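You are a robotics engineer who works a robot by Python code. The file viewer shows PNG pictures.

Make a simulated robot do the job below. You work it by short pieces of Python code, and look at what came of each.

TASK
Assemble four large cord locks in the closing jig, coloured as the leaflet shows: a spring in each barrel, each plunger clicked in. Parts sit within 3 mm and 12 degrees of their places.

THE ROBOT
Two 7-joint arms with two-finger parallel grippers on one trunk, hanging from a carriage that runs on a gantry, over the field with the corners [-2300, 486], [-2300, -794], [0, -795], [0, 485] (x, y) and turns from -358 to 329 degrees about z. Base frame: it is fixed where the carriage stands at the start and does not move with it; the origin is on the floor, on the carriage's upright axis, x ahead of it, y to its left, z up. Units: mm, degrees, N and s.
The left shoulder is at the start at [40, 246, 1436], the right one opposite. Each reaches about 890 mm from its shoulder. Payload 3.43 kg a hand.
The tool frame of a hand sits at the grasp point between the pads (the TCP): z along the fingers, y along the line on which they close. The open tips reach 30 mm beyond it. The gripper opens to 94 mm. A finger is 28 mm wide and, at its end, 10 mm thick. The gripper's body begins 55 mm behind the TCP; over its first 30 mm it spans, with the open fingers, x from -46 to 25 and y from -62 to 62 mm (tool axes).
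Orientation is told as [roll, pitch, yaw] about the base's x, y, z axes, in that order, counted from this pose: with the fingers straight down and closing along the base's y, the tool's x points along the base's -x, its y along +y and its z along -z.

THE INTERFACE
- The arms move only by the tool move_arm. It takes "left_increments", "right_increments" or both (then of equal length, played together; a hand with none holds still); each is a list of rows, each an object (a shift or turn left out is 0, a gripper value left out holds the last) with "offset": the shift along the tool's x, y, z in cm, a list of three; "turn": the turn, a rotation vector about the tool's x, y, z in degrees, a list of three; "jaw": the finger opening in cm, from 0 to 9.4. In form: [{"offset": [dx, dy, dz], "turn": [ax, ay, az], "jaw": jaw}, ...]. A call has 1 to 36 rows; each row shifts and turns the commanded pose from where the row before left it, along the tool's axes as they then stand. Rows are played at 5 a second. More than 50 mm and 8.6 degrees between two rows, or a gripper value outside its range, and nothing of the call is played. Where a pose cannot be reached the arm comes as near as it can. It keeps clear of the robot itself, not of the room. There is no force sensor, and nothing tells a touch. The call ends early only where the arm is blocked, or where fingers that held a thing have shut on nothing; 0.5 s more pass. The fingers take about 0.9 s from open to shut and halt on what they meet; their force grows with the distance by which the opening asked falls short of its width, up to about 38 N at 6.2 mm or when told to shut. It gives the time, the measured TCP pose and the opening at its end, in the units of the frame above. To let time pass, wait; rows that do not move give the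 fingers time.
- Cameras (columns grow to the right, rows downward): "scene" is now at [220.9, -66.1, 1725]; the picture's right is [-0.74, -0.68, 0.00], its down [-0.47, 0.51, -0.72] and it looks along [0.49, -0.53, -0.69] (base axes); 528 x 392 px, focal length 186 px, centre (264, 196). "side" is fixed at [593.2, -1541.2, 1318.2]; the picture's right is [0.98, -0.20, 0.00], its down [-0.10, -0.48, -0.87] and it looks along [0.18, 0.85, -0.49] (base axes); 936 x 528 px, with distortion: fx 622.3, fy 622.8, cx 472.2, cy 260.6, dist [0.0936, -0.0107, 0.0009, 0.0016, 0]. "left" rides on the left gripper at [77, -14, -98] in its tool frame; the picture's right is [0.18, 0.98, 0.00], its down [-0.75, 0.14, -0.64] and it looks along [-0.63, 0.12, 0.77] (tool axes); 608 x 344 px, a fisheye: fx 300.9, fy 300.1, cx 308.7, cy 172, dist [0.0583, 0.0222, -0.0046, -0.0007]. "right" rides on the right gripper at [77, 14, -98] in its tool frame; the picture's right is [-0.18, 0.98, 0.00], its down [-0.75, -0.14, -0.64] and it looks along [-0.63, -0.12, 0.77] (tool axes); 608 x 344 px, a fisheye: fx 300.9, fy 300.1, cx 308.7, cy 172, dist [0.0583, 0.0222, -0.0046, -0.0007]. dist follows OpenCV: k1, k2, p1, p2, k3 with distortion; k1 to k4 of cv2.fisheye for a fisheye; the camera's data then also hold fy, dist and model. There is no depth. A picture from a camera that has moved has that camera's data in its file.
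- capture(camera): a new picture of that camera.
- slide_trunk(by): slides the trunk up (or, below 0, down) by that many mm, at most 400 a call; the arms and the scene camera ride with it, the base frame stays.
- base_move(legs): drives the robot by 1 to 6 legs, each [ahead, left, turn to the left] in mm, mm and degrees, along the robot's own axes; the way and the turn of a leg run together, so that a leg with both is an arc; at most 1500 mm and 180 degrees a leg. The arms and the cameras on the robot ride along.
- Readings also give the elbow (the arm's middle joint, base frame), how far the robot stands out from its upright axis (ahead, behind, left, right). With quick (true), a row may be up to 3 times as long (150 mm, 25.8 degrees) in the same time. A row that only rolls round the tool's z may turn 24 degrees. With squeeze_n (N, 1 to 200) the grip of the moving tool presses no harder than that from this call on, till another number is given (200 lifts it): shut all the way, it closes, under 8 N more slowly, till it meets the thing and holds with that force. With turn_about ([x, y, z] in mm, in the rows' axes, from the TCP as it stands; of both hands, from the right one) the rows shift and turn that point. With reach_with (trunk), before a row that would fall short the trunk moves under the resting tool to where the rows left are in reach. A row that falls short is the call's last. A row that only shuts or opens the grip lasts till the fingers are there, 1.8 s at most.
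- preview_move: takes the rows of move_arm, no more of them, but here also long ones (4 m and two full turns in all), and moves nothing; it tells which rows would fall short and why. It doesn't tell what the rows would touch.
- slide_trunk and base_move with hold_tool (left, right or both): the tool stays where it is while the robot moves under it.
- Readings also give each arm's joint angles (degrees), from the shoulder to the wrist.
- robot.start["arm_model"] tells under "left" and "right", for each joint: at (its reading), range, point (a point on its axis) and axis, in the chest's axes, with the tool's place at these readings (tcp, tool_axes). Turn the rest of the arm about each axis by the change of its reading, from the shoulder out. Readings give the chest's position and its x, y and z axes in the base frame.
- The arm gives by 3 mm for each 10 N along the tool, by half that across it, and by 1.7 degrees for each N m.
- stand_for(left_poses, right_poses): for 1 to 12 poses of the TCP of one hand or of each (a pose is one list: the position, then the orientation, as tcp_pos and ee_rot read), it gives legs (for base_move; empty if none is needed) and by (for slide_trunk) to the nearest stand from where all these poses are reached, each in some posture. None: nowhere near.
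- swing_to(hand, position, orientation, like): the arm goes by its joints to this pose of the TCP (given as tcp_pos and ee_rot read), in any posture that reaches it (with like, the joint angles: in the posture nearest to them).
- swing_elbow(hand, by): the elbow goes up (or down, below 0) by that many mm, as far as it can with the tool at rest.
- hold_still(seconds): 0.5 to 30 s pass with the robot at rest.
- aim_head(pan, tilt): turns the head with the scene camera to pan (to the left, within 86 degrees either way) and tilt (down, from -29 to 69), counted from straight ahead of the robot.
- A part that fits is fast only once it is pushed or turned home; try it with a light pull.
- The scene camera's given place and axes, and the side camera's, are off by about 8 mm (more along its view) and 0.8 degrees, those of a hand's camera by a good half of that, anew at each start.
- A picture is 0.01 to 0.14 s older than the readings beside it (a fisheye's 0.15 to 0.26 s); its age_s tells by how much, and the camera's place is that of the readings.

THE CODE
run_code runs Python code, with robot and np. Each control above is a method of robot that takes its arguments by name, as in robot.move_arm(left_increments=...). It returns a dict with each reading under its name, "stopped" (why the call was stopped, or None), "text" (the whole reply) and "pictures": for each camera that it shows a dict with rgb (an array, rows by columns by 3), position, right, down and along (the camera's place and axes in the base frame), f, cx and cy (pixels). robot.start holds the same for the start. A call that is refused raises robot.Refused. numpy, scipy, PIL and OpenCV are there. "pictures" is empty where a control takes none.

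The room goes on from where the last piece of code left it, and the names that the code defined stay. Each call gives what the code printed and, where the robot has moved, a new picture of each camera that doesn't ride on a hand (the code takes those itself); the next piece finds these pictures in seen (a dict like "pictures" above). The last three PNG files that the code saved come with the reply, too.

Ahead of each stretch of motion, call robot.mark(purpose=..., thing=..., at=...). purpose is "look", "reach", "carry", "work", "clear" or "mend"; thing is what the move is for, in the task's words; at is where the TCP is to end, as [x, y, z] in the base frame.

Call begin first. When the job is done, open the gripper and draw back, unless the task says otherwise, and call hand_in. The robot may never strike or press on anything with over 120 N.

Request:
begin()

```text
The code runs in /workdir/runs/start0.
t: 0.0
left_tcp_pos: [533.0, -49.9, 1071.1]
left_ee_rot: [0.0, 0.0, 0.0]
left_gripper_width: 93.8
left_joint angles: [33.1, -15.6, -33.0, 71.6, 20.1, -108.4, 16.6]
left_elbow: [237.9, 140.2, 1181.5]
right_tcp_pos: [252.8, -389.0, 1056.5]
right_ee_rot: [0.1, 0.0, -0.1]
right_gripper_width: 93.8
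right_joint angles: [-34.4, 95.4, 4.3, 134.8, -64.5, -17.3, 132.7]
right_elbow: [85.5, -582.8, 1447.8]
trunk travel left (down, up): [-589.0, 192.0]
robot x, y, heading: [0.2, -1.1, -0.1]
stands out: [580.0, 94.0, 317.0, 658.0]
chest position: [0.4, -1.0, 1437.2]
chest axes: [[1.0, 0.0, 0.0], [0.0, 1.0, 0.0], [0.0, 0.0, 1.0]]
head pan, tilt: [-47.4, 43.7]
at 0 s; pictures: scene, side
```

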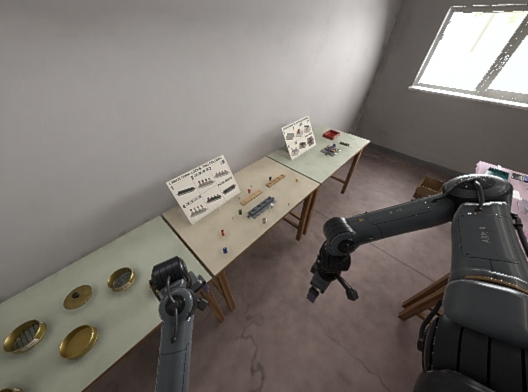

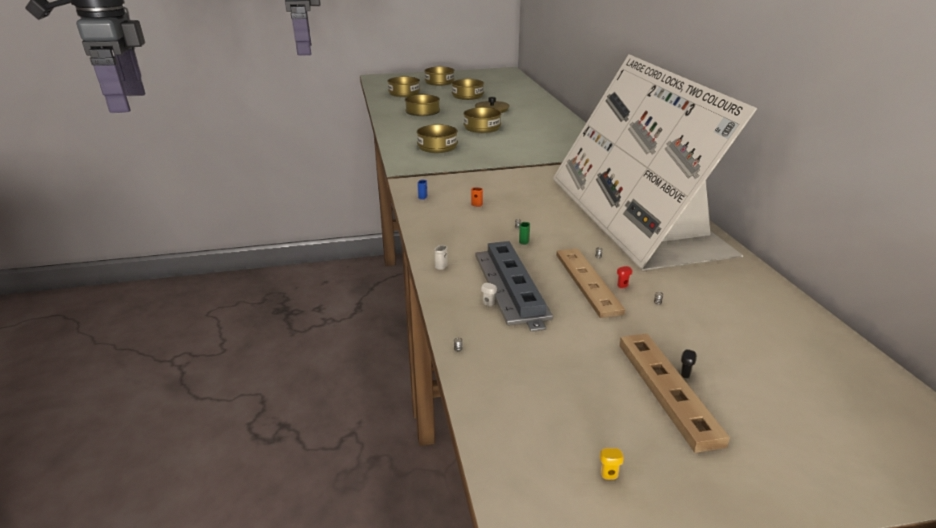

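```python
import numpy as np, cv2, json
from PIL import Image
s=robot.start
print(s.keys())
for k,v in s.items():
    if k not in('pictures','text'): print(k,v)
for k,p in s['pictures'].items():
    print(k,{a:b for a,b in p.items() if a!='rgb'})
def save(p,name,crop=None,z=1):
    im=p['rgb'] if isinstance(p,dict) else p
    if crop: im=im[crop[1]:crop[3],crop[0]:crop[2]]
    if z!=1: im=cv2.resize(im,None,fx=z,fy=z,interpolation=cv2.INTER_CUBIC)
    Image.fromarray(im).save(name)
save(s['pictures']['side'],'a.png',(540,40,780,280),5)
save(s['pictures']['side'],'b.png',(400,160,760,500),3)
save(s['pictures']['scene'],'c.png',(150,130,330,280),6)
```

```text
dict_keys(['stopped', 'text', 't', 'left_tcp_pos', 'left_ee_rot', 'left_gripper_width', 'left_joint angles', 'left_elbow', 'right_tcp_pos', 'right_ee_rot', 'right_gripper_width', 'right_joint angles', 'right_elbow', 'trunk travel left (down, up)', 'robot x, y, heading', 'stands out', 'chest position', 'chest axes', 'head pan, tilt', 'pictures', 'arm_model'])
stopped None
t 0.0
left_tcp_pos [533.0, -49.9, 1071.1]
left_ee_rot [0.0, 0.0, 0.0]
left_gripper_width 93.8
left_joint angles [33.1, -15.6, -33.0, 71.6, 20.1, -108.4, 16.6]
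left_elbow [237.9, 140.2, 1181.5]
right_tcp_pos [252.8, -389.0, 1056.5]
right_ee_rot [0.1, 0.0, -0.1]
right_gripper_width 93.8
right_joint angles [-34.4, 95.4, 4.3, 134.8, -64.5, -17.3, 132.7]
right_elbow [85.5, -582.8, 1447.8]
trunk travel left (down, up) [-589.0, 192.0]
robot x, y, heading [0.2, -1.1, -0.1]
stands out [580.0, 94.0, 317.0, 658.0]
chest position [0.4, -1.0, 1437.2]
chest axes [[1.0, 0.0, 0.0], [0.0, 1.0, 0.0], [0.0, 0.0, 1.0]]
head pan, tilt [-47.4, 43.7]
arm_model {'left': {'at': [33.1, -15.65, -33.05, 71.56, 20.11, -108.37, 16.56], 'range': [[-66.0, 170.0], [-23.0, 147.0], [-147.0, 147.0], [2.0, 144.0], [-84.0, 84.0], [-115.0, 115.0], [-172.0, 172.0]], 'point': [[40.0, 173.2, 0.0], [40.0, 246.2, 0.0], [93.4, 218.8, -82.0], [237.6, 138.4, -255.1], [461.1, -29.6, -201.0], [532.2, -50.7, -176.4], [532.2, -50.7, -231.4]], 'axis': [[0.0, -1.0, 0.0], [0.8378, 0.0, 0.546], [-0.5258, 0.2697, 0.8067], [-0.5803, -0.8071, -0.1084], [-0.3021, 0.0898, 0.949], [-0.285, -0.9585, 0.0], [-0.0001, 0.0, 1.0]], 'slides': [False, False, False, False, False, False, False], 'tcp': [532.2, -50.7, -366.4], 'tool_axes': [[-1.0, 0.0, -0.0001], [0.0, 1.0, 0.0], [0.0001, 0.0, -1.0]]}, 'right': {'at': [-34.36, 95.44, 4.33, 134.77, -64.54, -17.29, 132.72], 'range': [[-66.0, 170.0], [-23.0, 147.0], [-147.0, 147.0], [2.0, 144.0], [-84.0, 84.0], [-115.0, 115.0], [-172.0, 172.0]], 'point': [[40.0, -173.2, 0.0], [40.0, -246.2, 0.0], [45.4, -347.4, 8.0], [85.2, -583.2, 10.9], [268.7, -405.3, -114.6], [252.9, -388.2, -189.3], [252.9, -388.2, -244.3]], 'axis': [[0.0, -1.0, 0.0], [-0.8255, 0.0, 0.5644], [0.0535, -0.9955, 0.0783], [0.498, 0.0945, 0.862], [0.6476, -0.7017, -0.2971], [0.7348, 0.6782, -0.0001], [-0.0001, -0.0001, -1.0]], 'slides': [False, False, False, False, False, False, False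], 'tcp': [252.9, -388.3, -379.3], 'tool_axes': [[-1.0, 0.0003, 0.0001], [0.0003, 1.0, -0.0001], [-0.0001, -0.0001, -1.0]]}}
scene {'position': array([ 220.9,  -66.1, 1725. ]), 'right': array([-0.7358, -0.6772,  0.    ]), 'down': array([-0.4681,  0.5085, -0.7227]), 'along': array([ 0.4895, -0.5318, -0.6911]), 'f': 185.7, 'cx': 264.0, 'cy': 196.0, 'age_s': 0.125}
right {'position': array([ 177.2, -373.5, 1154.6]), 'right': array([1.848e-01, 9.828e-01, 1.000e-04]), 'down': array([ 0.7538, -0.1418,  0.6415]), 'along': array([ 0.6305, -0.1185, -0.7671]), 'f': 300.9, 'cx': 308.7, 'cy': 172.0, 'fy': 300.1, 'dist': array([ 0.0583,  0.0222, -0.0046, -0.0007]), 'model': 'fisheye', 'age_s': 0.178}
left {'position': array([ 455.7,  -65.8, 1168.5]), 'right': array([-1.841e-01,  9.829e-01,  3.000e-04]), 'down': array([0.7538, 0.1411, 0.6418]), 'along': array([ 0.6308,  0.1184, -0.7669]), 'f': 300.9, 'cx': 308.7, 'cy': 172.0, 'fy': 300.1, 'dist': array([ 0.0583,  0.0222, -0.0046, -0.0007]), 'model': 'fisheye', 'age_s': 0.19}
side {'position': array([  593.2, -1541.2,  1318.2]), 'right': array([ 0.9793, -0.2025,  0.    ]), 'down': array([-0.0996, -0.4817, -0.8706]), 'along': array([ 0.1763,  0.8526, -0.4919]), 'f': 622.3, 'cx': 472.2, 'cy': 260.6, 'fy': 622.8, 'dist': array([ 0.0936, -0.0107,  0.0009,  0.0016,  0.    ]), 'model': 'radial', 'age_s': 0.103}
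at 0 s; pictures: a.png, b.png, c.png
```

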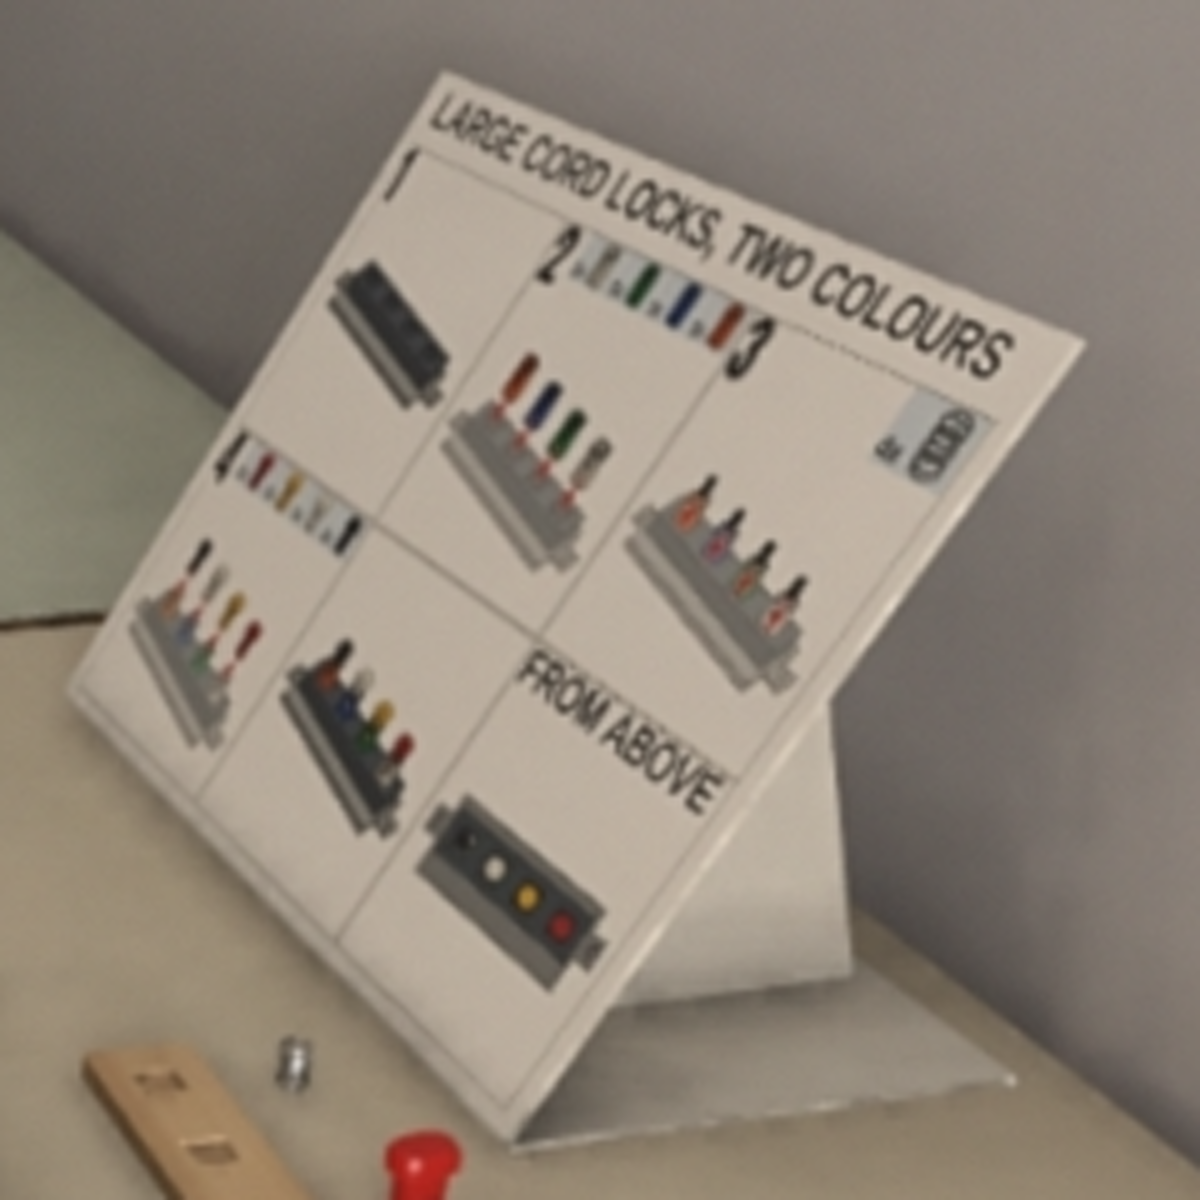

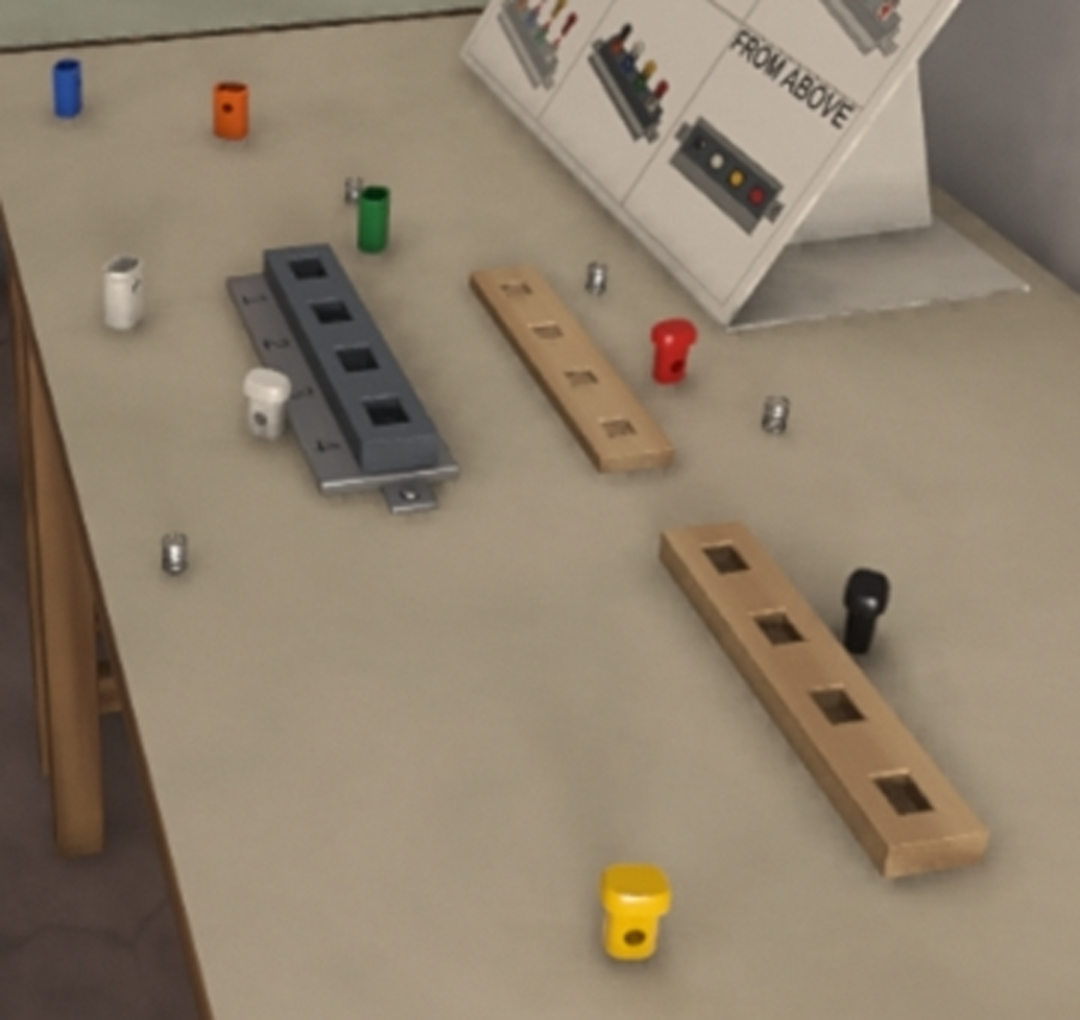

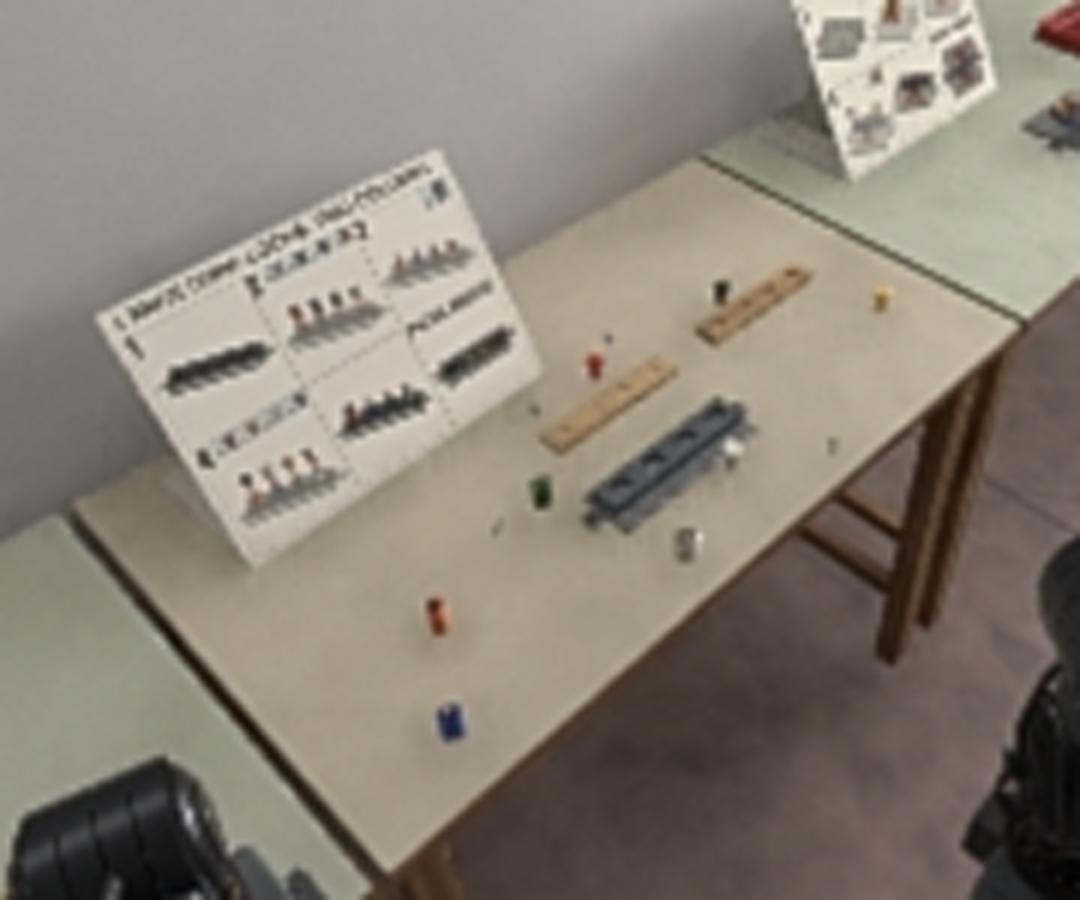

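```python
from scipy.spatial.transform import Rotation as Rot
def K(p): return np.array([[p['f'],0,p['cx']],[0,p.get('fy',p['f']),p['cy']],[0,0,1.]])
def camR(p): return np.array([p['right'],p['down'],p['along']]).T
def rays(p,uv):
    uv=np.array(uv,float).reshape(-1,1,2)
    m=p.get('model')
    if m=='fisheye': n=cv2.fisheye.undistortPoints(uv,K(p),np.array(p['dist'],float))
    elif m=='radial': n=cv2.undistortPoints(uv,K(p),np.array(p['dist'],float))
    else: n=cv2.undistortPoints(uv,K(p),None)
    n=n.reshape(-1,2); d=np.c_[n,np.ones(len(n))]@camR(p).T
    return d/np.linalg.norm(d,axis=1)[:,None]
def proj(p,X):
    X=np.array(X,float).reshape(-1,3); c=(X-p['position'])@camR(p)
    m=p.get('model'); z=np.zeros(3)
    if m=='fisheye': u,_=cv2.fisheye.projectPoints(c.reshape(-1,1,3),z,z,K(p),np.array(p['dist'],float))
    else: u,_=cv2.projectPoints(c.reshape(-1,1,3),z,z,K(p),np.array(p['dist'],float) if m=='radial' else None)
    return u.reshape(-1,2)
def onz(p,uv,z):
    d=rays(p,uv); o=np.array(p['position']); return o+d*((z-o[2])/d[:,2])[:,None]
def tri(obs):
    A=np.zeros((3,3));b=np.zeros(3);L=[]
    for p,uv in obs:
        d=rays(p,uv)[0];M=np.eye(3)-np.outer(d,d);A+=M;b+=M@p['position'];L.append((M,p['position']))
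    X=np.linalg.solve(A,b);return X,[round(float(np.linalg.norm(M@(X-o))),1) for M,o in L]
np.set_printoptions(precision=1,suppress=True)
P0=s['pictures']
sd=lambda u,v:(400+(u+.5)/3-.5,160+(v+.5)/3-.5)
sc=lambda u,v:(150+(u+.5)/6-.5,130+(v+.5)/6-.5)
pts={'blue':((67,88),(451,722)),'orange':((231,110),(437,616)),'green':((373,218),(541,491)),'whiteB':((123,293),(688,545)),
'whiteP':((267,402),(732,452)),'red':((673,350),(595,365)),'black':((864,608),(721,291)),'yellow':((633,910),(882,298)),
's1':((353,189),(498,526)),'s2':((596,277),(534,408)),'s3':((775,413),(608,338)),'s4':((174,553),(832,445)),'leafcorner':((725,327),(543,377)),'leafc2':((460,55),(250,567))}
for k,(a,b) in pts.items(): print(k,tri([(P0['side'],sd(*a)),(P0['scene'],sc(*b))]))
save(P0['left'],'a.png',z=2);save(P0['right'],'b.png',z=2)
```

```text
blue (array([ 740.4, -313.7,  799.3]), [3.1, 3.1])
orange (array([ 844.5, -378.1,  800. ]), [1.7, 1.7])
green (array([ 893.5, -559.8,  800.6]), [0.2, 0.2])
whiteB (array([ 727.4, -616.6,  796.6]), [2.0, 2.0])
whiteP (array([ 781.1, -749.5,  798.6]), [2.1, 2.1])
red (array([1003.8, -746.3,  800.4]), [2.9, 2.9])
black (array([ 991.2, -966.1,  799.5]), [6.1, 6.1])
yellow (array([  827.3, -1102.5,   796.9]), [7.9, 7.9])
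s1 (array([ 897.4, -499.5,  791. ]), [0.0, 0.0])
s2 (array([1003.5, -646.7,  793.8]), [0.2, 0.2])
s3 (array([1036.6, -800.7,  790.9]), [2.7, 2.7])
s4 (array([ 712.5, -847.8,  784.6]), [3.7, 3.7])
leafcorner (array([1054.7, -701.6,  781.4]), [5.3, 5.3])
leafc2 (array([1041.6, -287. ,  789.9]), [3.9, 3.9])
at 0 s; pictures: a.png, b.png
```

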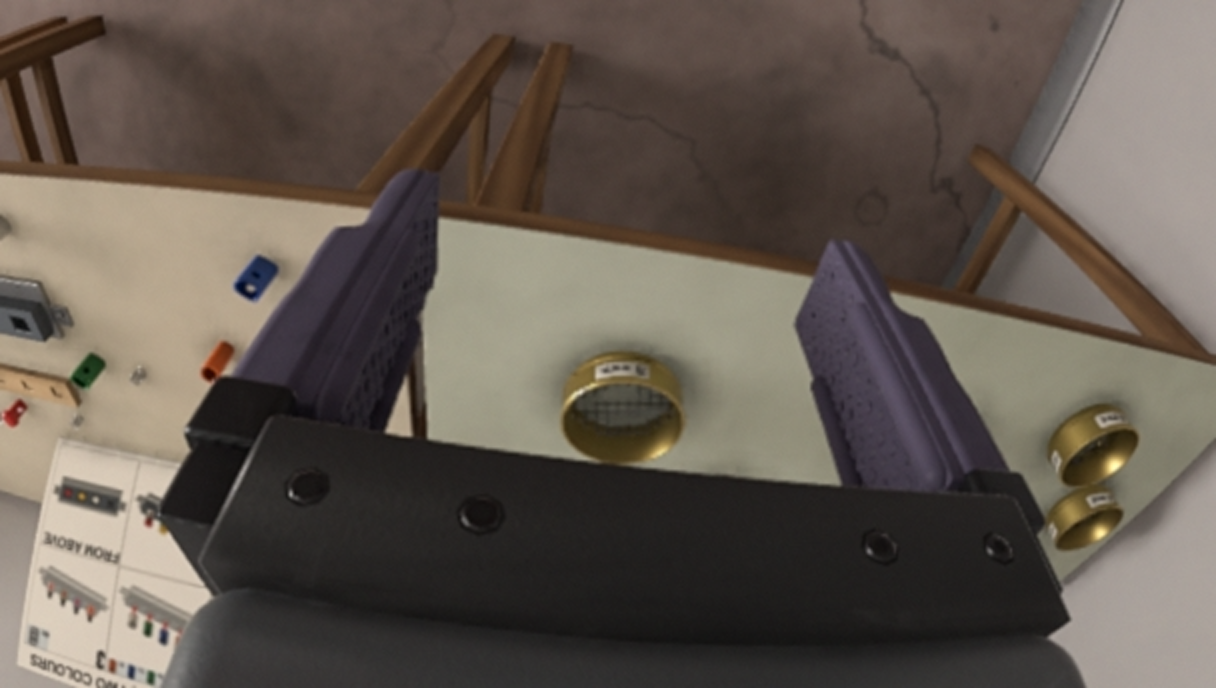

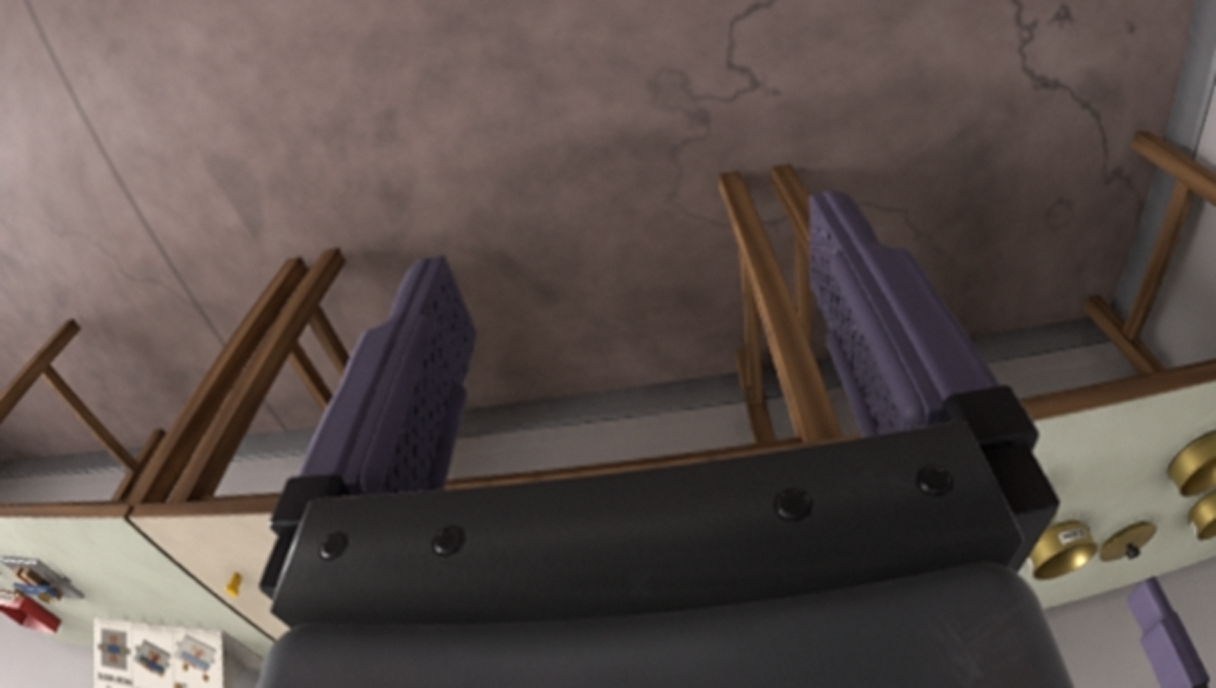

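```python
save(P0['side'],'a.png',(10,0,180,130),7)
save(P0['side'],'b.png',(420,225,570,345),8)
save(P0['scene'],'c.png',z=2.5)
AM=s['arm_model']
def fk(hand,q):
    m=AM[hand];R=np.eye(3);t=np.zeros(3);pts=[]
    for i in range(7):
        p=np.array(m['point'][i]);a=np.array(m['axis'][i]);a=a/np.linalg.norm(a)
        pts.append(R@p+t)
        Ri=cv2.Rodrigues(a*np.radians(q[i]-m['at'][i]))[0]
        t=R@(p-Ri@p)+t;R=R@Ri
    return R@np.array(m['tcp'])+t,R@np.array(m['tool_axes']).T,np.array(pts)
for h in('left','right'):
    print(fk(h,[0]*7))
R0=np.diag([-1.,1,-1])
def rpy2R(e): return Rot.from_euler('xyz',e,degrees=True).as_matrix()@R0
def R2rpy(R): return Rot.from_matrix(R@R0).as_euler('xyz',degrees=True)
print(rpy2R([0,-35,0]).round(2).tolist())
for poses in ([[1037,-800,815,0,-35,0]],[[1037,-800,815,0,35,180]],[[840,-700,840,0,0,0]],[[1037,-800,815,0,0,0]],[[1003,-746,830,0,-20,0]]):
    print(poses,robot.stand_for(right_poses=poses))
```

```text
(array([  40. ,  246.3, -890. ]), array([[-1., -0.,  0.],
       [-0.,  1.,  0.],
       [-0.,  0., -1.]]), array([[  40. ,  173.2,    0. ],
       [  40. ,  246.2,    0. ],
       [  40. ,  246.2, -101.6],
       [  71.3,  246.3, -338.8],
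       [  40. ,  246.2, -621.8],
       [  40. ,  246.3, -700. ],
       [  40. ,  246.3, -755. ]]))
(array([  40. , -246.3, -890. ]), array([[-1., -0.,  0.],
       [-0.,  1., -0.],
       [-0., -0., -1.]]), array([[  40. , -173.2,    0. ],
       [  40. , -246.2,    0. ],
       [  39.9, -246.2, -101.7],
       [  71.2, -246.2, -338.8],
       [  40. , -246.2, -621.8],
       [  40. , -246.2, -700. ],
       [  40. , -246.3, -755. ]]))
[[-0.82, 0.0, 0.57], [0.0, 1.0, 0.0], [-0.57, 0.0, -0.82]]
[[1037, -800, 815, 0, -35, 0]] {'stopped': None, 'text': 'legs: None\nby: None', 'legs': None, 'by': None, 'pictures': {}}
[[1037, -800, 815, 0, 35, 180]] {'stopped': None, 'text': 'legs: None\nby: None', 'legs': None, 'by': None, 'pictures': {}}
[[840, -700, 840, 0, 0, 0]] {'stopped': None, 'text': 'legs: [[-0.1, -525.0, 0.0], [0.0, 0.0, 60.0]]\nby: -400.0', 'legs': [[-0.1, -525.0, 0.0], [0.0, 0.0, 60.0]], 'by': -400.0, 'pictures': {}}
[[1037, -800, 815, 0, 0, 0]] {'stopped': None, 'text': 'legs: None\nby: None', 'legs': None, 'by': None, 'pictures': {}}
[[1003, -746, 830, 0, -20, 0]] {'stopped': None, 'text': 'legs: None\nby: None', 'legs': None, 'by': None, 'pictures': {}}
at 0 s; pictures: scene, side, a.png, b.png, c.png
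```

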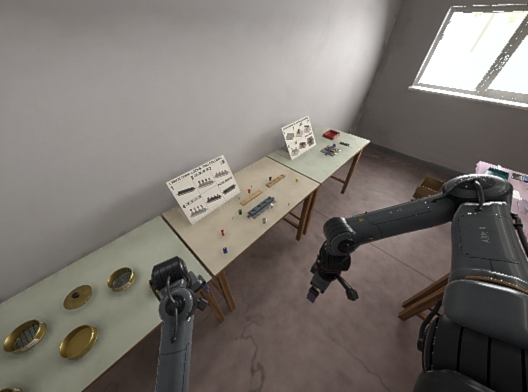

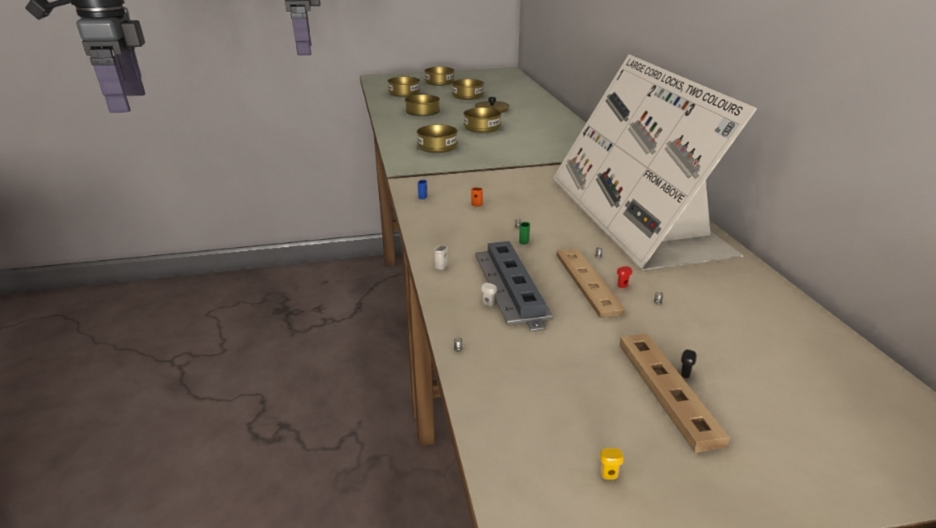

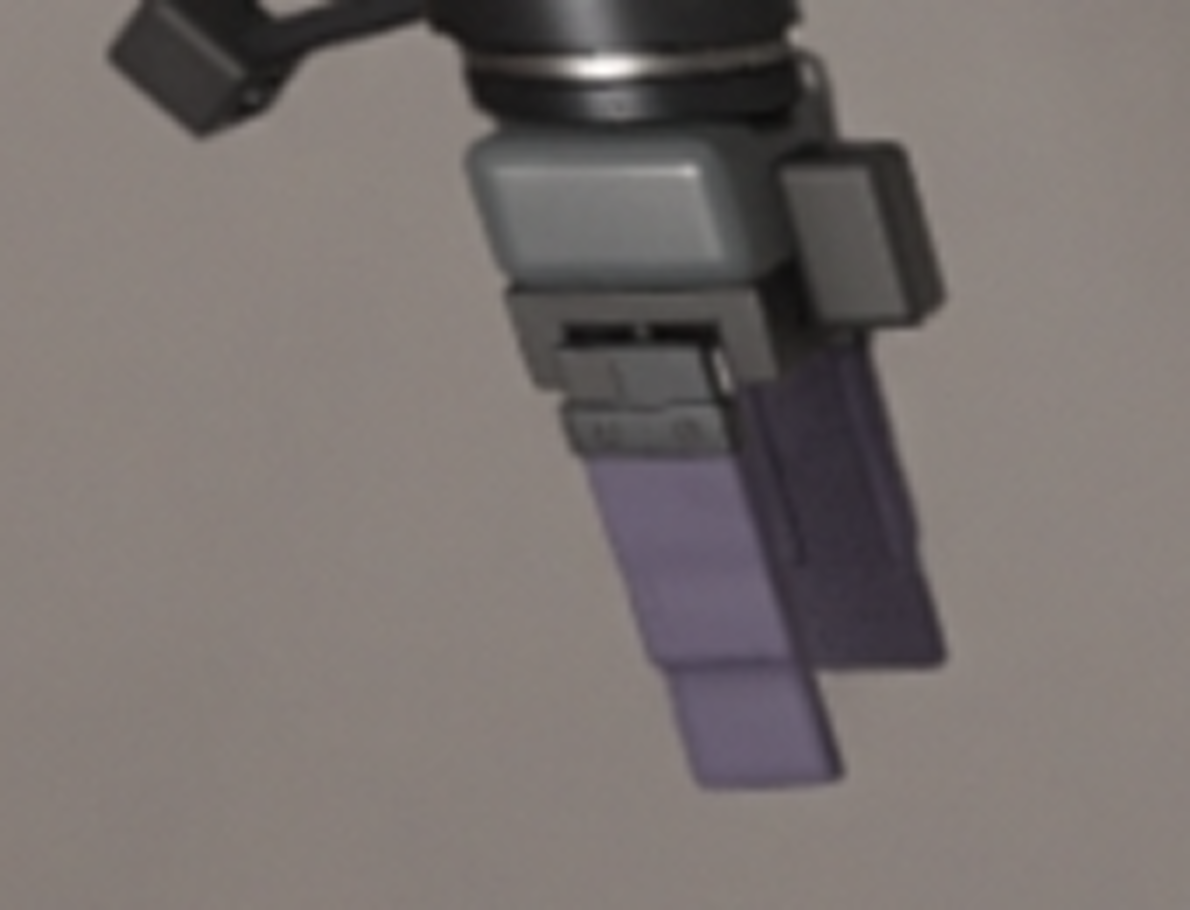

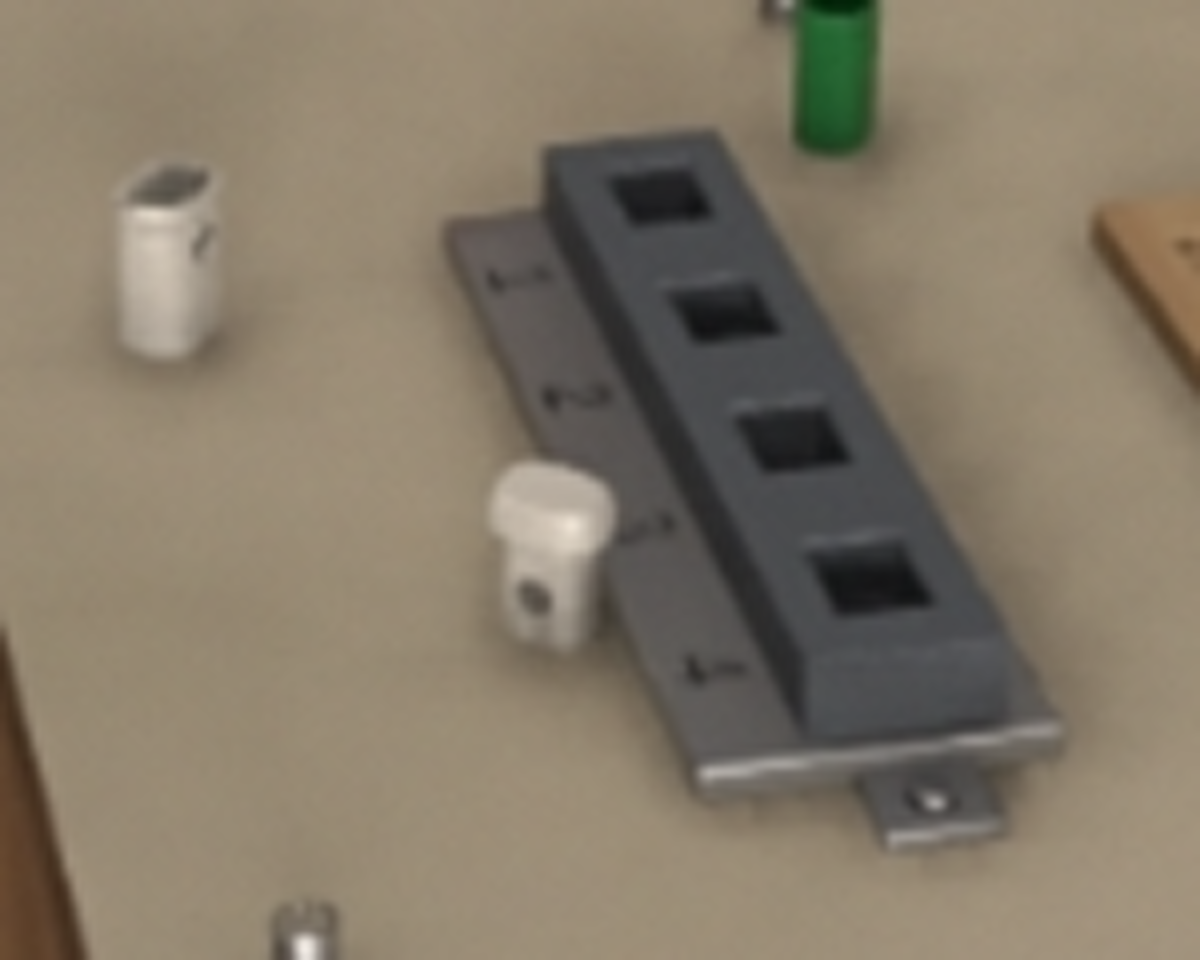

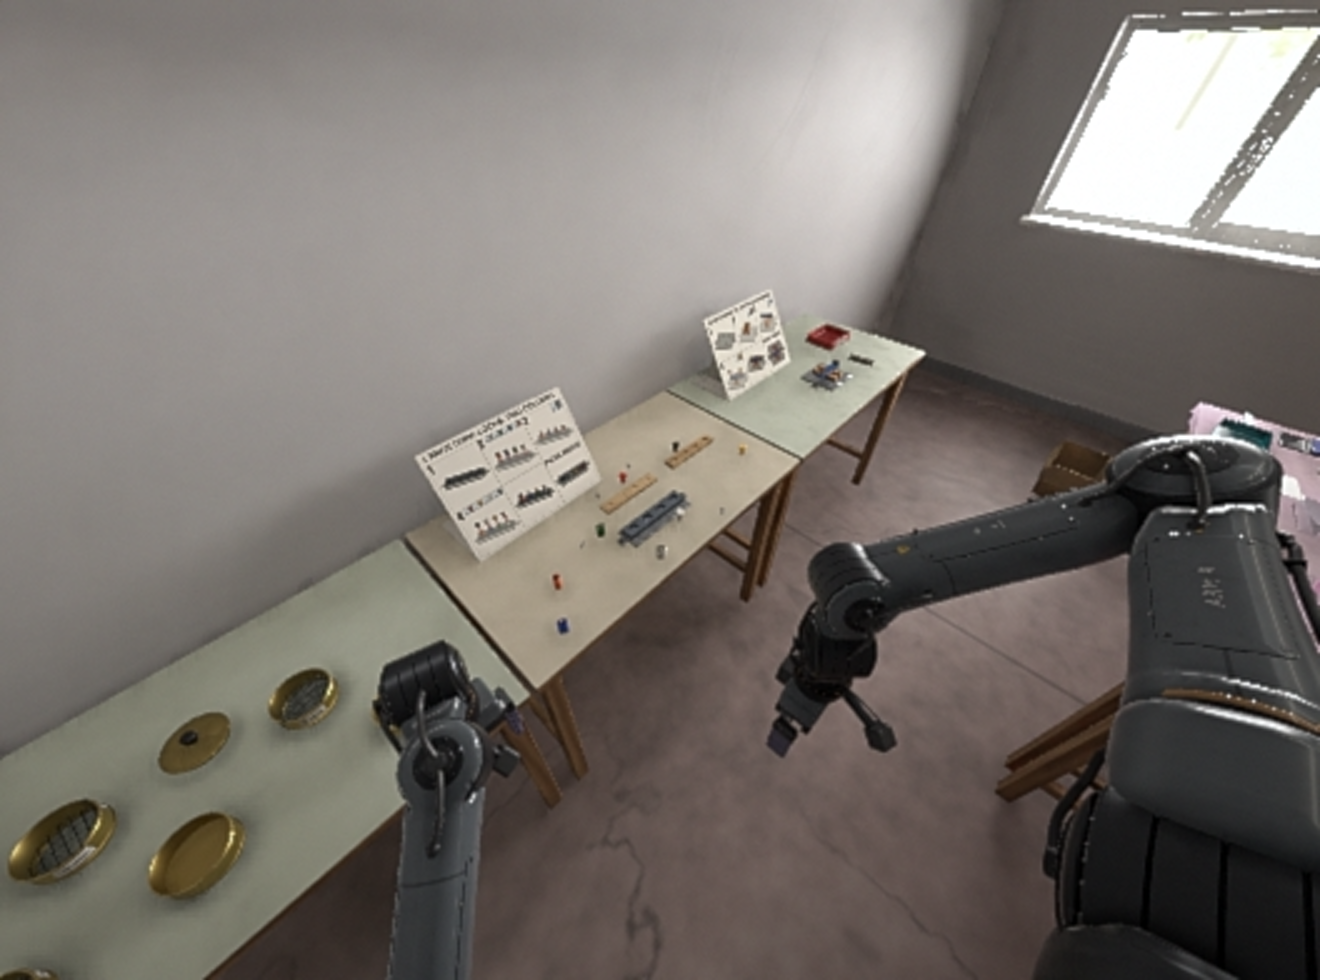

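```python
from scipy.optimize import least_squares
def Rz(a): return Rot.from_euler('z',a,degrees=True).as_matrix()
def Ry(a): return Rot.from_euler('y',a,degrees=True).as_matrix()
def toolR(az,tilt,flip=False):
    # fingers lean towards azimuth az by tilt; flip: camera on upper/far side
    return Rz(az)@Ry(-tilt)@(Rz(180) if flip else np.eye(3))@R0
rng=np.array(AM['right']['range'])
def ik(hand,pos,R,stand,q0=None,n=8,margin=2):
    bx,by,hd,cz=stand;Rb=Rz(hd);p=Rb.T@(np.array(pos)-[bx,by,cz]);Rl=Rb.T@R
    def f(q):
        t,Rq,_=fk(hand,q);return np.r_[t-p,300*cv2.Rodrigues(Rq@Rl.T)[0].ravel()]
    best=None;rs=np.random.RandomState(0)
    for i in range(n):
        q=q0 if (i==0 and q0 is not None) else rs.uniform(rng[:,0]+10,rng[:,1]-10)
        r=least_squares(f,np.clip(q,rng[:,0]+margin+.01,rng[:,1]-margin-.01),bounds=(rng[:,0]+margin,rng[:,1]-margin),max_nfev=40)
        if best is None or r.cost<best.cost: best=r
        if best.cost<0.01: break
    return best.x,np.sqrt(2*best.cost)
for pos in ([1037,-800,815],[1003,-746,830]):
  for fl in (False,True):
    for tilt in (25,30,35,40,45,55):
        R=toolR(0,tilt,fl)
        r=robot.stand_for(right_poses=[list(pos)+list(R2rpy(R))])
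        print(pos,fl,tilt,ik('right',pos,R,(0,-650,70,1000)),r['legs'],r['by'])
```

```text
[1037, -800, 815] False 25 (array([ 61.7,  76.3,  31.5,  10.2,  -0. , -67.7,  -9.2]), np.float64(14.299329779366587)) None None
[1037, -800, 815] False 30 (array([ 59.7,  76.1,  34.5,  10.2,   0. , -63.5,  -9.9]), np.float64(1.8234945490135601)) None None
[1037, -800, 815] False 35 (array([ 72.3,  72.2,  45.4,  10.3,  33.3, -52.1, -48.9]), np.float64(0.0029937177774420768)) None None
[1037, -800, 815] False 40 (array([ 88.9,  73.7,  65.5,   6.6,  48.2, -26. , -80.7]), np.float64(7.67691070407336e-07)) None None
[1037, -800, 815] False 45 (array([ 41. ,  57.3,  69.3,  44.1,  22.1, -60.6, -41.4]), np.float64(0.0061543746422223055)) [[-0.1, -750.0, 0.0], [0.0, 0.0, 90.0]] -500.0
[1037, -800, 815] False 55 (array([ 70.2,  52. ,  87. ,  50.2,  35.2, -38.7, -89.6]), np.float64(3.376870012662713e-07)) [[-0.1, -600.0, 0.0], [0.0, 0.0, 60.0]] -500.0
[1037, -800, 815] True 25 (array([ 62. ,  76.2,  31.6,  10.2,   0.8, -67.7, 170. ]), np.float64(14.347483594510718)) None None
[1037, -800, 815] True 30 (array([ 60.3,  76.2,  34.1,   9.9,   0.2, -63.3, 169.9]), np.float64(1.8797770221507002)) None None
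[1037, -800, 815] True 35 (array([-33.5, 103.9, -33.3,  27.9, -17.3,  37.5, -29.6]), np.float64(0.00045848930048411694)) None None
[1037, -800, 815] True 40 (array([  48.1,   84.9,   -5.7,   11.1,  -48.6,  -28.7, -122.8]), np.float64(2.4650544099248298e-05)) None None
[1037, -800, 815] True 45 (array([ 56.1,  58.5,  70.8,  38.9,  37.1, -51.7, 115.7]), np.float64(0.00043263828461338424)) [[-0.1, -750.0, 0.0], [0.0, 0.0, 90.0]] -500.0
[1037, -800, 815] True 55 (array([ -33.2,   68.1,   68.9,   49.5,  -37.2,  -31.1, -113.8]), np.float64(3.687309744358977e-05)) [[-0.1, -600.0, 0.0], [0.0, 0.0, 60.0]] -500.0
[1003, -746, 830] False 25 (array([ 50.1,  63.7,  42.5,  33.6,  29.8, -80.7, -32.6]), np.float64(0.03331226155764475)) None None
[1003, -746, 830] False 30 (array([ 31.9,  59.8,  57.1,  48.1,   1. , -82.9,  -5.9]), np.float64(1.3595753381970262e-10)) [[-0.1, -750.0, 0.0], [0.0, 0.0, 90.0]] -400.0
[1003, -746, 830] False 35 (array([ 44.9,  55.8,  53.6,  47.3,  40.6, -73.8, -46.9]), np.float64(0.0031602786221866675)) [[-0.1, -600.0, 0.0], [0.0, 0.0, 60.0]] -400.0
[1003, -746, 830] False 40 (array([ 33.7,  51.8,  60.5,  57.9,  22.9, -75.1, -29.7]), np.float64(0.004656266832978141)) [[-0.1, -600.0, 0.0], [0.0, 0.0, 60.0]] -400.0
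[1003, -746, 830] False 45 (array([ 34.1,  48.2,  63.7,  62.3,  23.8, -70.7, -33.6]), np.float64(0.0010661176796388165)) [[-0.1, -600.0, 0.0], [0.0, 0.0, 60.0]] -400.0
[1003, -746, 830] False 55 (array([ 25.9,  42.9,  69.9,  70.6,   5.5, -63.5, -17.3]), np.float64(1.374597184296151e-09)) [[-0.1, -600.0, 0.0], [0.0, 0.0, 60.0]] -500.0
[1003, -746, 830] True 25 (array([  64.8,   79.7,    8.1,   12.5,  -47.9,  -63.9, -136.3]), np.float64(0.002006928857409359)) None None
[1003, -746, 830] True 30 (array([-37.5, 119.9, -62.2,  46.6,  17.3,  35.2,  11.2]), np.float64(1.4222994131760016e-07)) [[-0.1, -750.0, 0.0], [0.0, 0.0, 90.0]] -400.0
[1003, -746, 830] True 35 (array([  4.5, 104.1, -32.6,  44.2, -47.5,  12.5, -55.6]), np.float64(0.00019194526687322096)) [[-0.1, -600.0, 0.0], [0.0, 0.0, 60.0]] -400.0
[1003, -746, 830] True 40 (array([ 62.3,  98.9, -63.2,  48. , -54.5, -10. , -72.3]), np.float64(1.1573548637241273e-07)) [[-0.1, -600.0, 0.0], [0.0, 0.0, 60.0]] -400.0
[1003, -746, 830] True 45 (array([-16.4, 120.7, -59.2,  64. ,  -4.2,  10.8, -11.3]), np.float64(0.0011926979304635766)) [[-0.1, -600.0, 0.0], [0.0, 0.0, 60.0]] -400.0
[1003, -746, 830] True 55 (array([ 26.5, 112. , -66.4,  69.4, -21.2,  -9.3, -40.9]), np.float64(4.972861100293082e-07)) [[-0.1, -600.0, 0.0], [0.0, 0.0, 60.0]] -500.0
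at 0 s; pictures: scene, side
```

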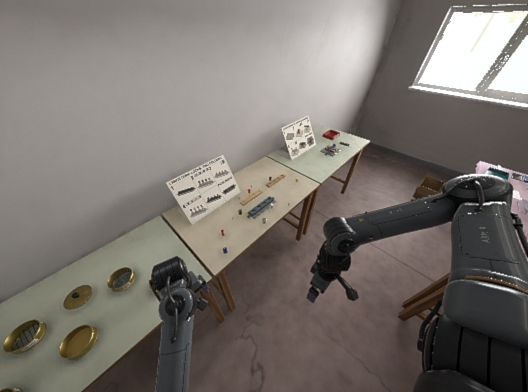

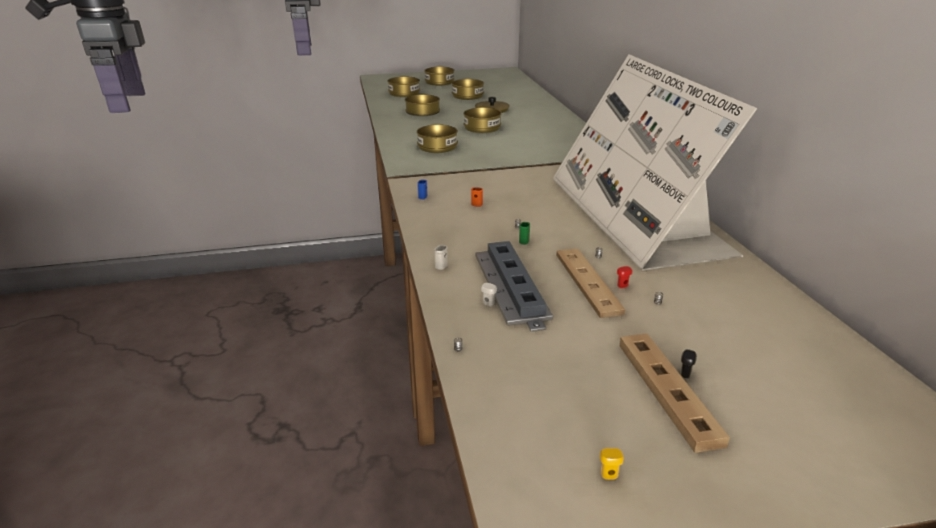

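```python
ST=dict(s)
def upd(r,show=True):
    global ST
    ST={k:v for k,v in r.items() if k!='pictures'}
    if show: print({k:ST.get(k) for k in('t','stopped','right_tcp_pos','right_ee_rot','right_gripper_width','right_joint angles','right_elbow','chest position')})
    return r
robot.mark(purpose='reach',thing='orange barrel',at=[427,-480,1056])
r=upd(robot.base_move(legs=[[1,-660,0],[0,0,80]]))
print(r['text'])
r=upd(robot.aim_head(pan=-86,tilt=38))
print(list(r['pictures'].keys()))
c=robot.capture(camera='right');print(c.keys());print(c['text'])
save(c['pictures']['right'],'a.png',z=2)
```

```text
{'t': 6.8, 'stopped': None, 'right_tcp_pos': [432.4, -488.5, 1057.8], 'right_ee_rot': [0.1, 0.0, 76.7], 'right_gripper_width': 93.8, 'right_joint angles': [-34.4, 95.5, 4.4, 134.8, -64.5, -17.2, 132.8], 'right_elbow': [582.3, -698.3, 1449.8], 'chest position': [-5.2, -646.0, 1436.7]}
t: 6.8
left_tcp_pos: [167.8, -138.8, 1070.0]
left_ee_rot: [-0.1, 0.0, 76.5]
left_gripper_width: 93.8
left_joint angles: [33.1, -15.7, -33.0, 71.6, 20.1, -108.4, 16.5]
left_elbow: [-85.0, -380.3, 1181.2]
right_tcp_pos: [432.4, -488.5, 1057.8]
right_ee_rot: [0.1, 0.0, 76.7]
right_gripper_width: 93.8
right_joint angles: [-34.4, 95.5, 4.4, 134.8, -64.5, -17.2, 132.8]
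right_elbow: [582.3, -698.3, 1449.8]
trunk travel left (down, up): [-589.0, 192.0]
robot x, y, heading: [-1.0, -648.8, 76.6]
stands out: [580.0, 94.0, 317.0, 658.0]
chest position: [-5.2, -646.0, 1436.7]
chest axes: [[0.2313, 0.9729, 0.0002], [-0.9729, 0.2313, 0.0002], [0.0002, -0.0002, 1.0]]
head pan, tilt: [-47.4, 43.7]
{'t': 8.2, 'stopped': None, 'right_tcp_pos': [432.4, -489.2, 1057.6], 'right_ee_rot': [0.1, 0.0, 76.6], 'right_gripper_width': 93.8, 'right_joint angles': [-34.4, 95.4, 4.3, 134.8, -64.5, -17.3, 132.7], 'right_elbow': [581.5, -699.5, 1446.4], 'chest position': [-5.1, -646.2, 1436.7]}
[]
dict_keys(['stopped', 'text', 'taken', 'pictures'])
taken
at 8 s; pictures: scene, side, a.png
```

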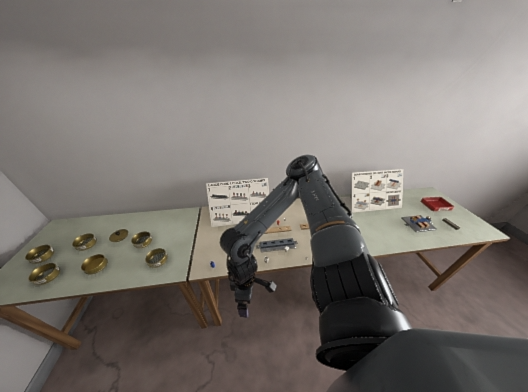

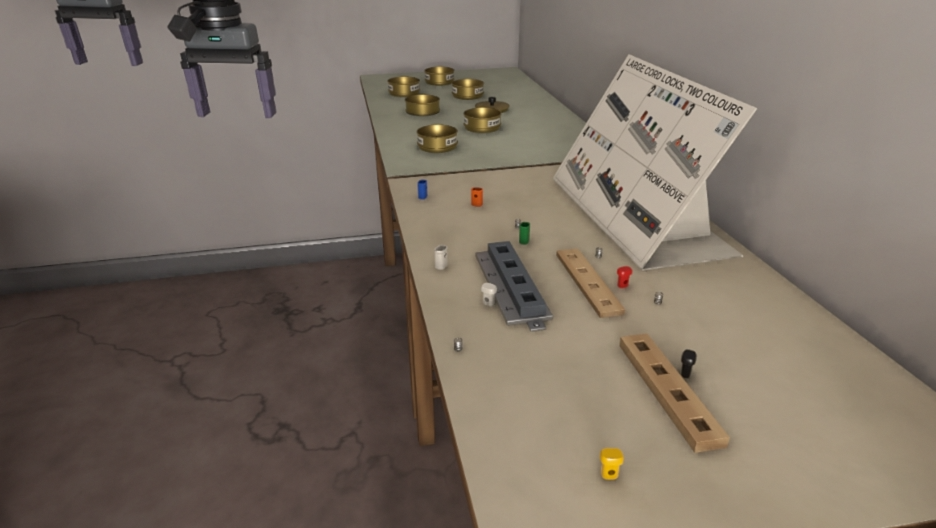

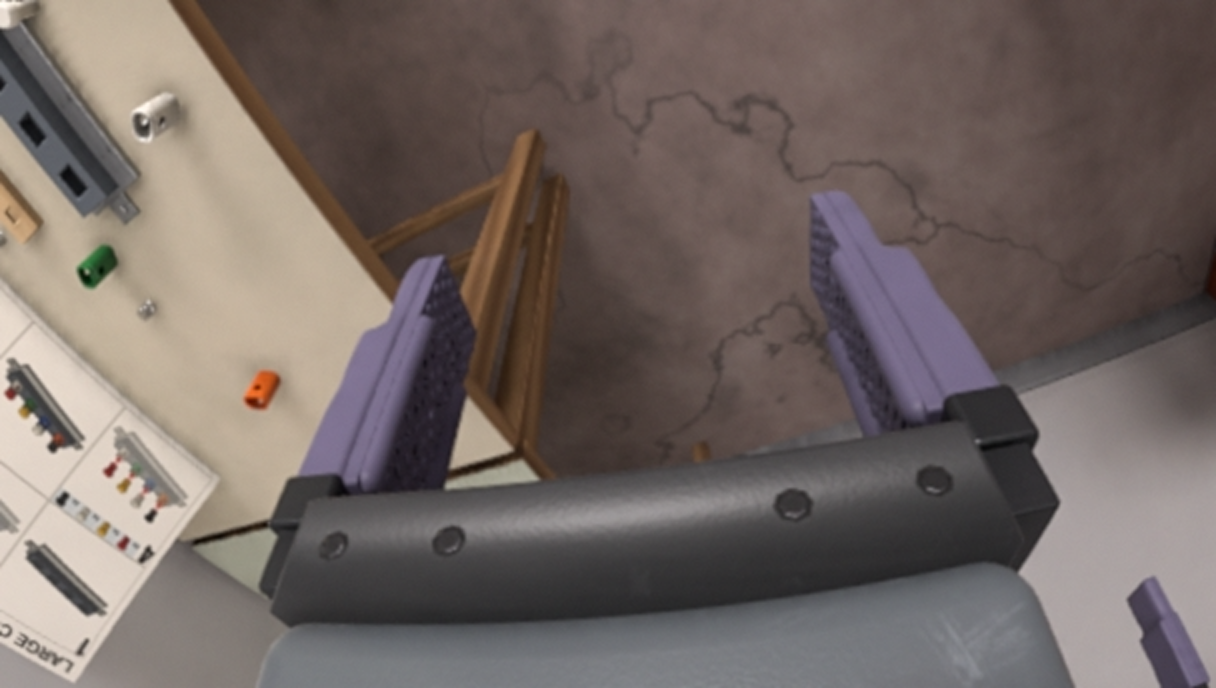

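```python
SH={'r0':dict(c['pictures']['right'],tcp=np.array(ST['right_tcp_pos']),R=rpy2R(ST['right_ee_rot']),w=93.8)}
def cur(): return np.array(ST['right_tcp_pos'],float),rpy2R(ST['right_ee_rot'])
def TR(ca,lean=0):
    # ca: azimuth of tool +x (camera side); lean>0: fingers point towards ca (camera on top)
    return Rz(ca)@Ry(-lean)@Rz(180)@R0
def mkrows(wps,step=40,astep=8,start=None):
    p,R=start if start is not None else cur();rows=[];jaw=ST['right_gripper_width']
    for w in wps:
        p1=np.array(w[0],float);R1=R if w[1] is None else w[1];j1=w[2] if len(w)>2 else None;st=w[3] if len(w)>3 else step
        rv=Rot.from_matrix(R.T@R1).as_rotvec(degrees=True)
        n=max(1,int(np.ceil(np.linalg.norm(p1-p)/st)),int(np.ceil(np.linalg.norm(rv)/astep)))
        dR=Rot.from_rotvec(rv/n,degrees=True).as_matrix();dp=(p1-p)/n
        for i in range(n):
            row={'offset':[float(x) for x in R.T@dp/10],'turn':[float(x) for x in rv/n]}
            if j1 is not None: row['jaw']=float(j1/10)
            rows.append(row);R=R@dR
        p=p1;R=R1
    return rows,(p,R)
def prev(wps,**k):
    rows,_=mkrows(wps,**k);r=robot.preview_move(right_increments=rows);print(len(rows),r['text']);return r
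def go(wps,step=40,astep=8,start=None,**k):
    global CMD
    rows,CMD=mkrows(wps,step,astep,start)
    r=upd(robot.move_arm(right_increments=rows,**k))
    p,R=cur();print(' rows',len(rows),'err',(p-CMD[0]).round(1),Rot.from_matrix(R@CMD[1].T).as_rotvec(degrees=True).round(2).tolist())
    return r
def shot(name):
    p=robot.capture(camera='right')['pictures']['right'];t,R=cur()
    SH[name]=dict(p,tcp=t,R=R,w=ST['right_gripper_width']);return SH[name]
W=[([740,-450,1000],TR(-60),None)]
pr=prev(W)
robot.mark(purpose='reach',thing='orange barrel',at=[740,-450,1000])
r=go(W);print(r['text'],list(r['pictures']))
save(shot('r1'),'a.png',z=2)
```

```text
8 every row is in reach
{'t': 10.4, 'stopped': None, 'right_tcp_pos': [737.6, -448.5, 1001.1], 'right_ee_rot': [0.2, 0.4, 120.1], 'right_gripper_width': 93.8, 'right_joint angles': [-67.3, 113.0, 10.3, 71.9, -34.7, 23.9, 57.6], 'right_elbow': [578.1, -601.4, 1463.8], 'chest position': [-5.5, -644.9, 1438.1]}
 rows 8 err [-2.4  1.5  1.1] [-0.45, -0.03, 0.1]
t: 10.4
left_tcp_pos: [167.4, -138.7, 1070.1]
left_ee_rot: [0.0, 0.0, 76.5]
left_gripper_width: 93.8
left_joint angles: [32.9, -15.7, -32.8, 71.4, 19.5, -108.1, 17.0]
left_elbow: [-83.4, -381.4, 1183.0]
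right_tcp_pos: [737.6, -448.5, 1001.1]
right_ee_rot: [0.2, 0.4, 120.1]
right_gripper_width: 93.8
right_joint angles: [-67.3, 113.0, 10.3, 71.9, -34.7, 23.9, 57.6]
right_elbow: [578.1, -601.4, 1463.8]
right joints allow a turn about the tool's z of: [110.0, -250.0]
trunk travel left (down, up): [-589.0, 192.0]
robot x, y, heading: [-1.0, -648.8, 76.6]
stands out: [580.0, 94.0, 317.0, 742.0]
chest position: [-5.5, -644.9, 1438.1]
chest axes: [[0.2323, 0.9726, 0.0001], [-0.9726, 0.2323, 0.0001], [0.0001, -0.0001, 1.0]]
head pan, tilt: [-85.9, 37.9] []
at 10 s; pictures: scene, side, a.png
```

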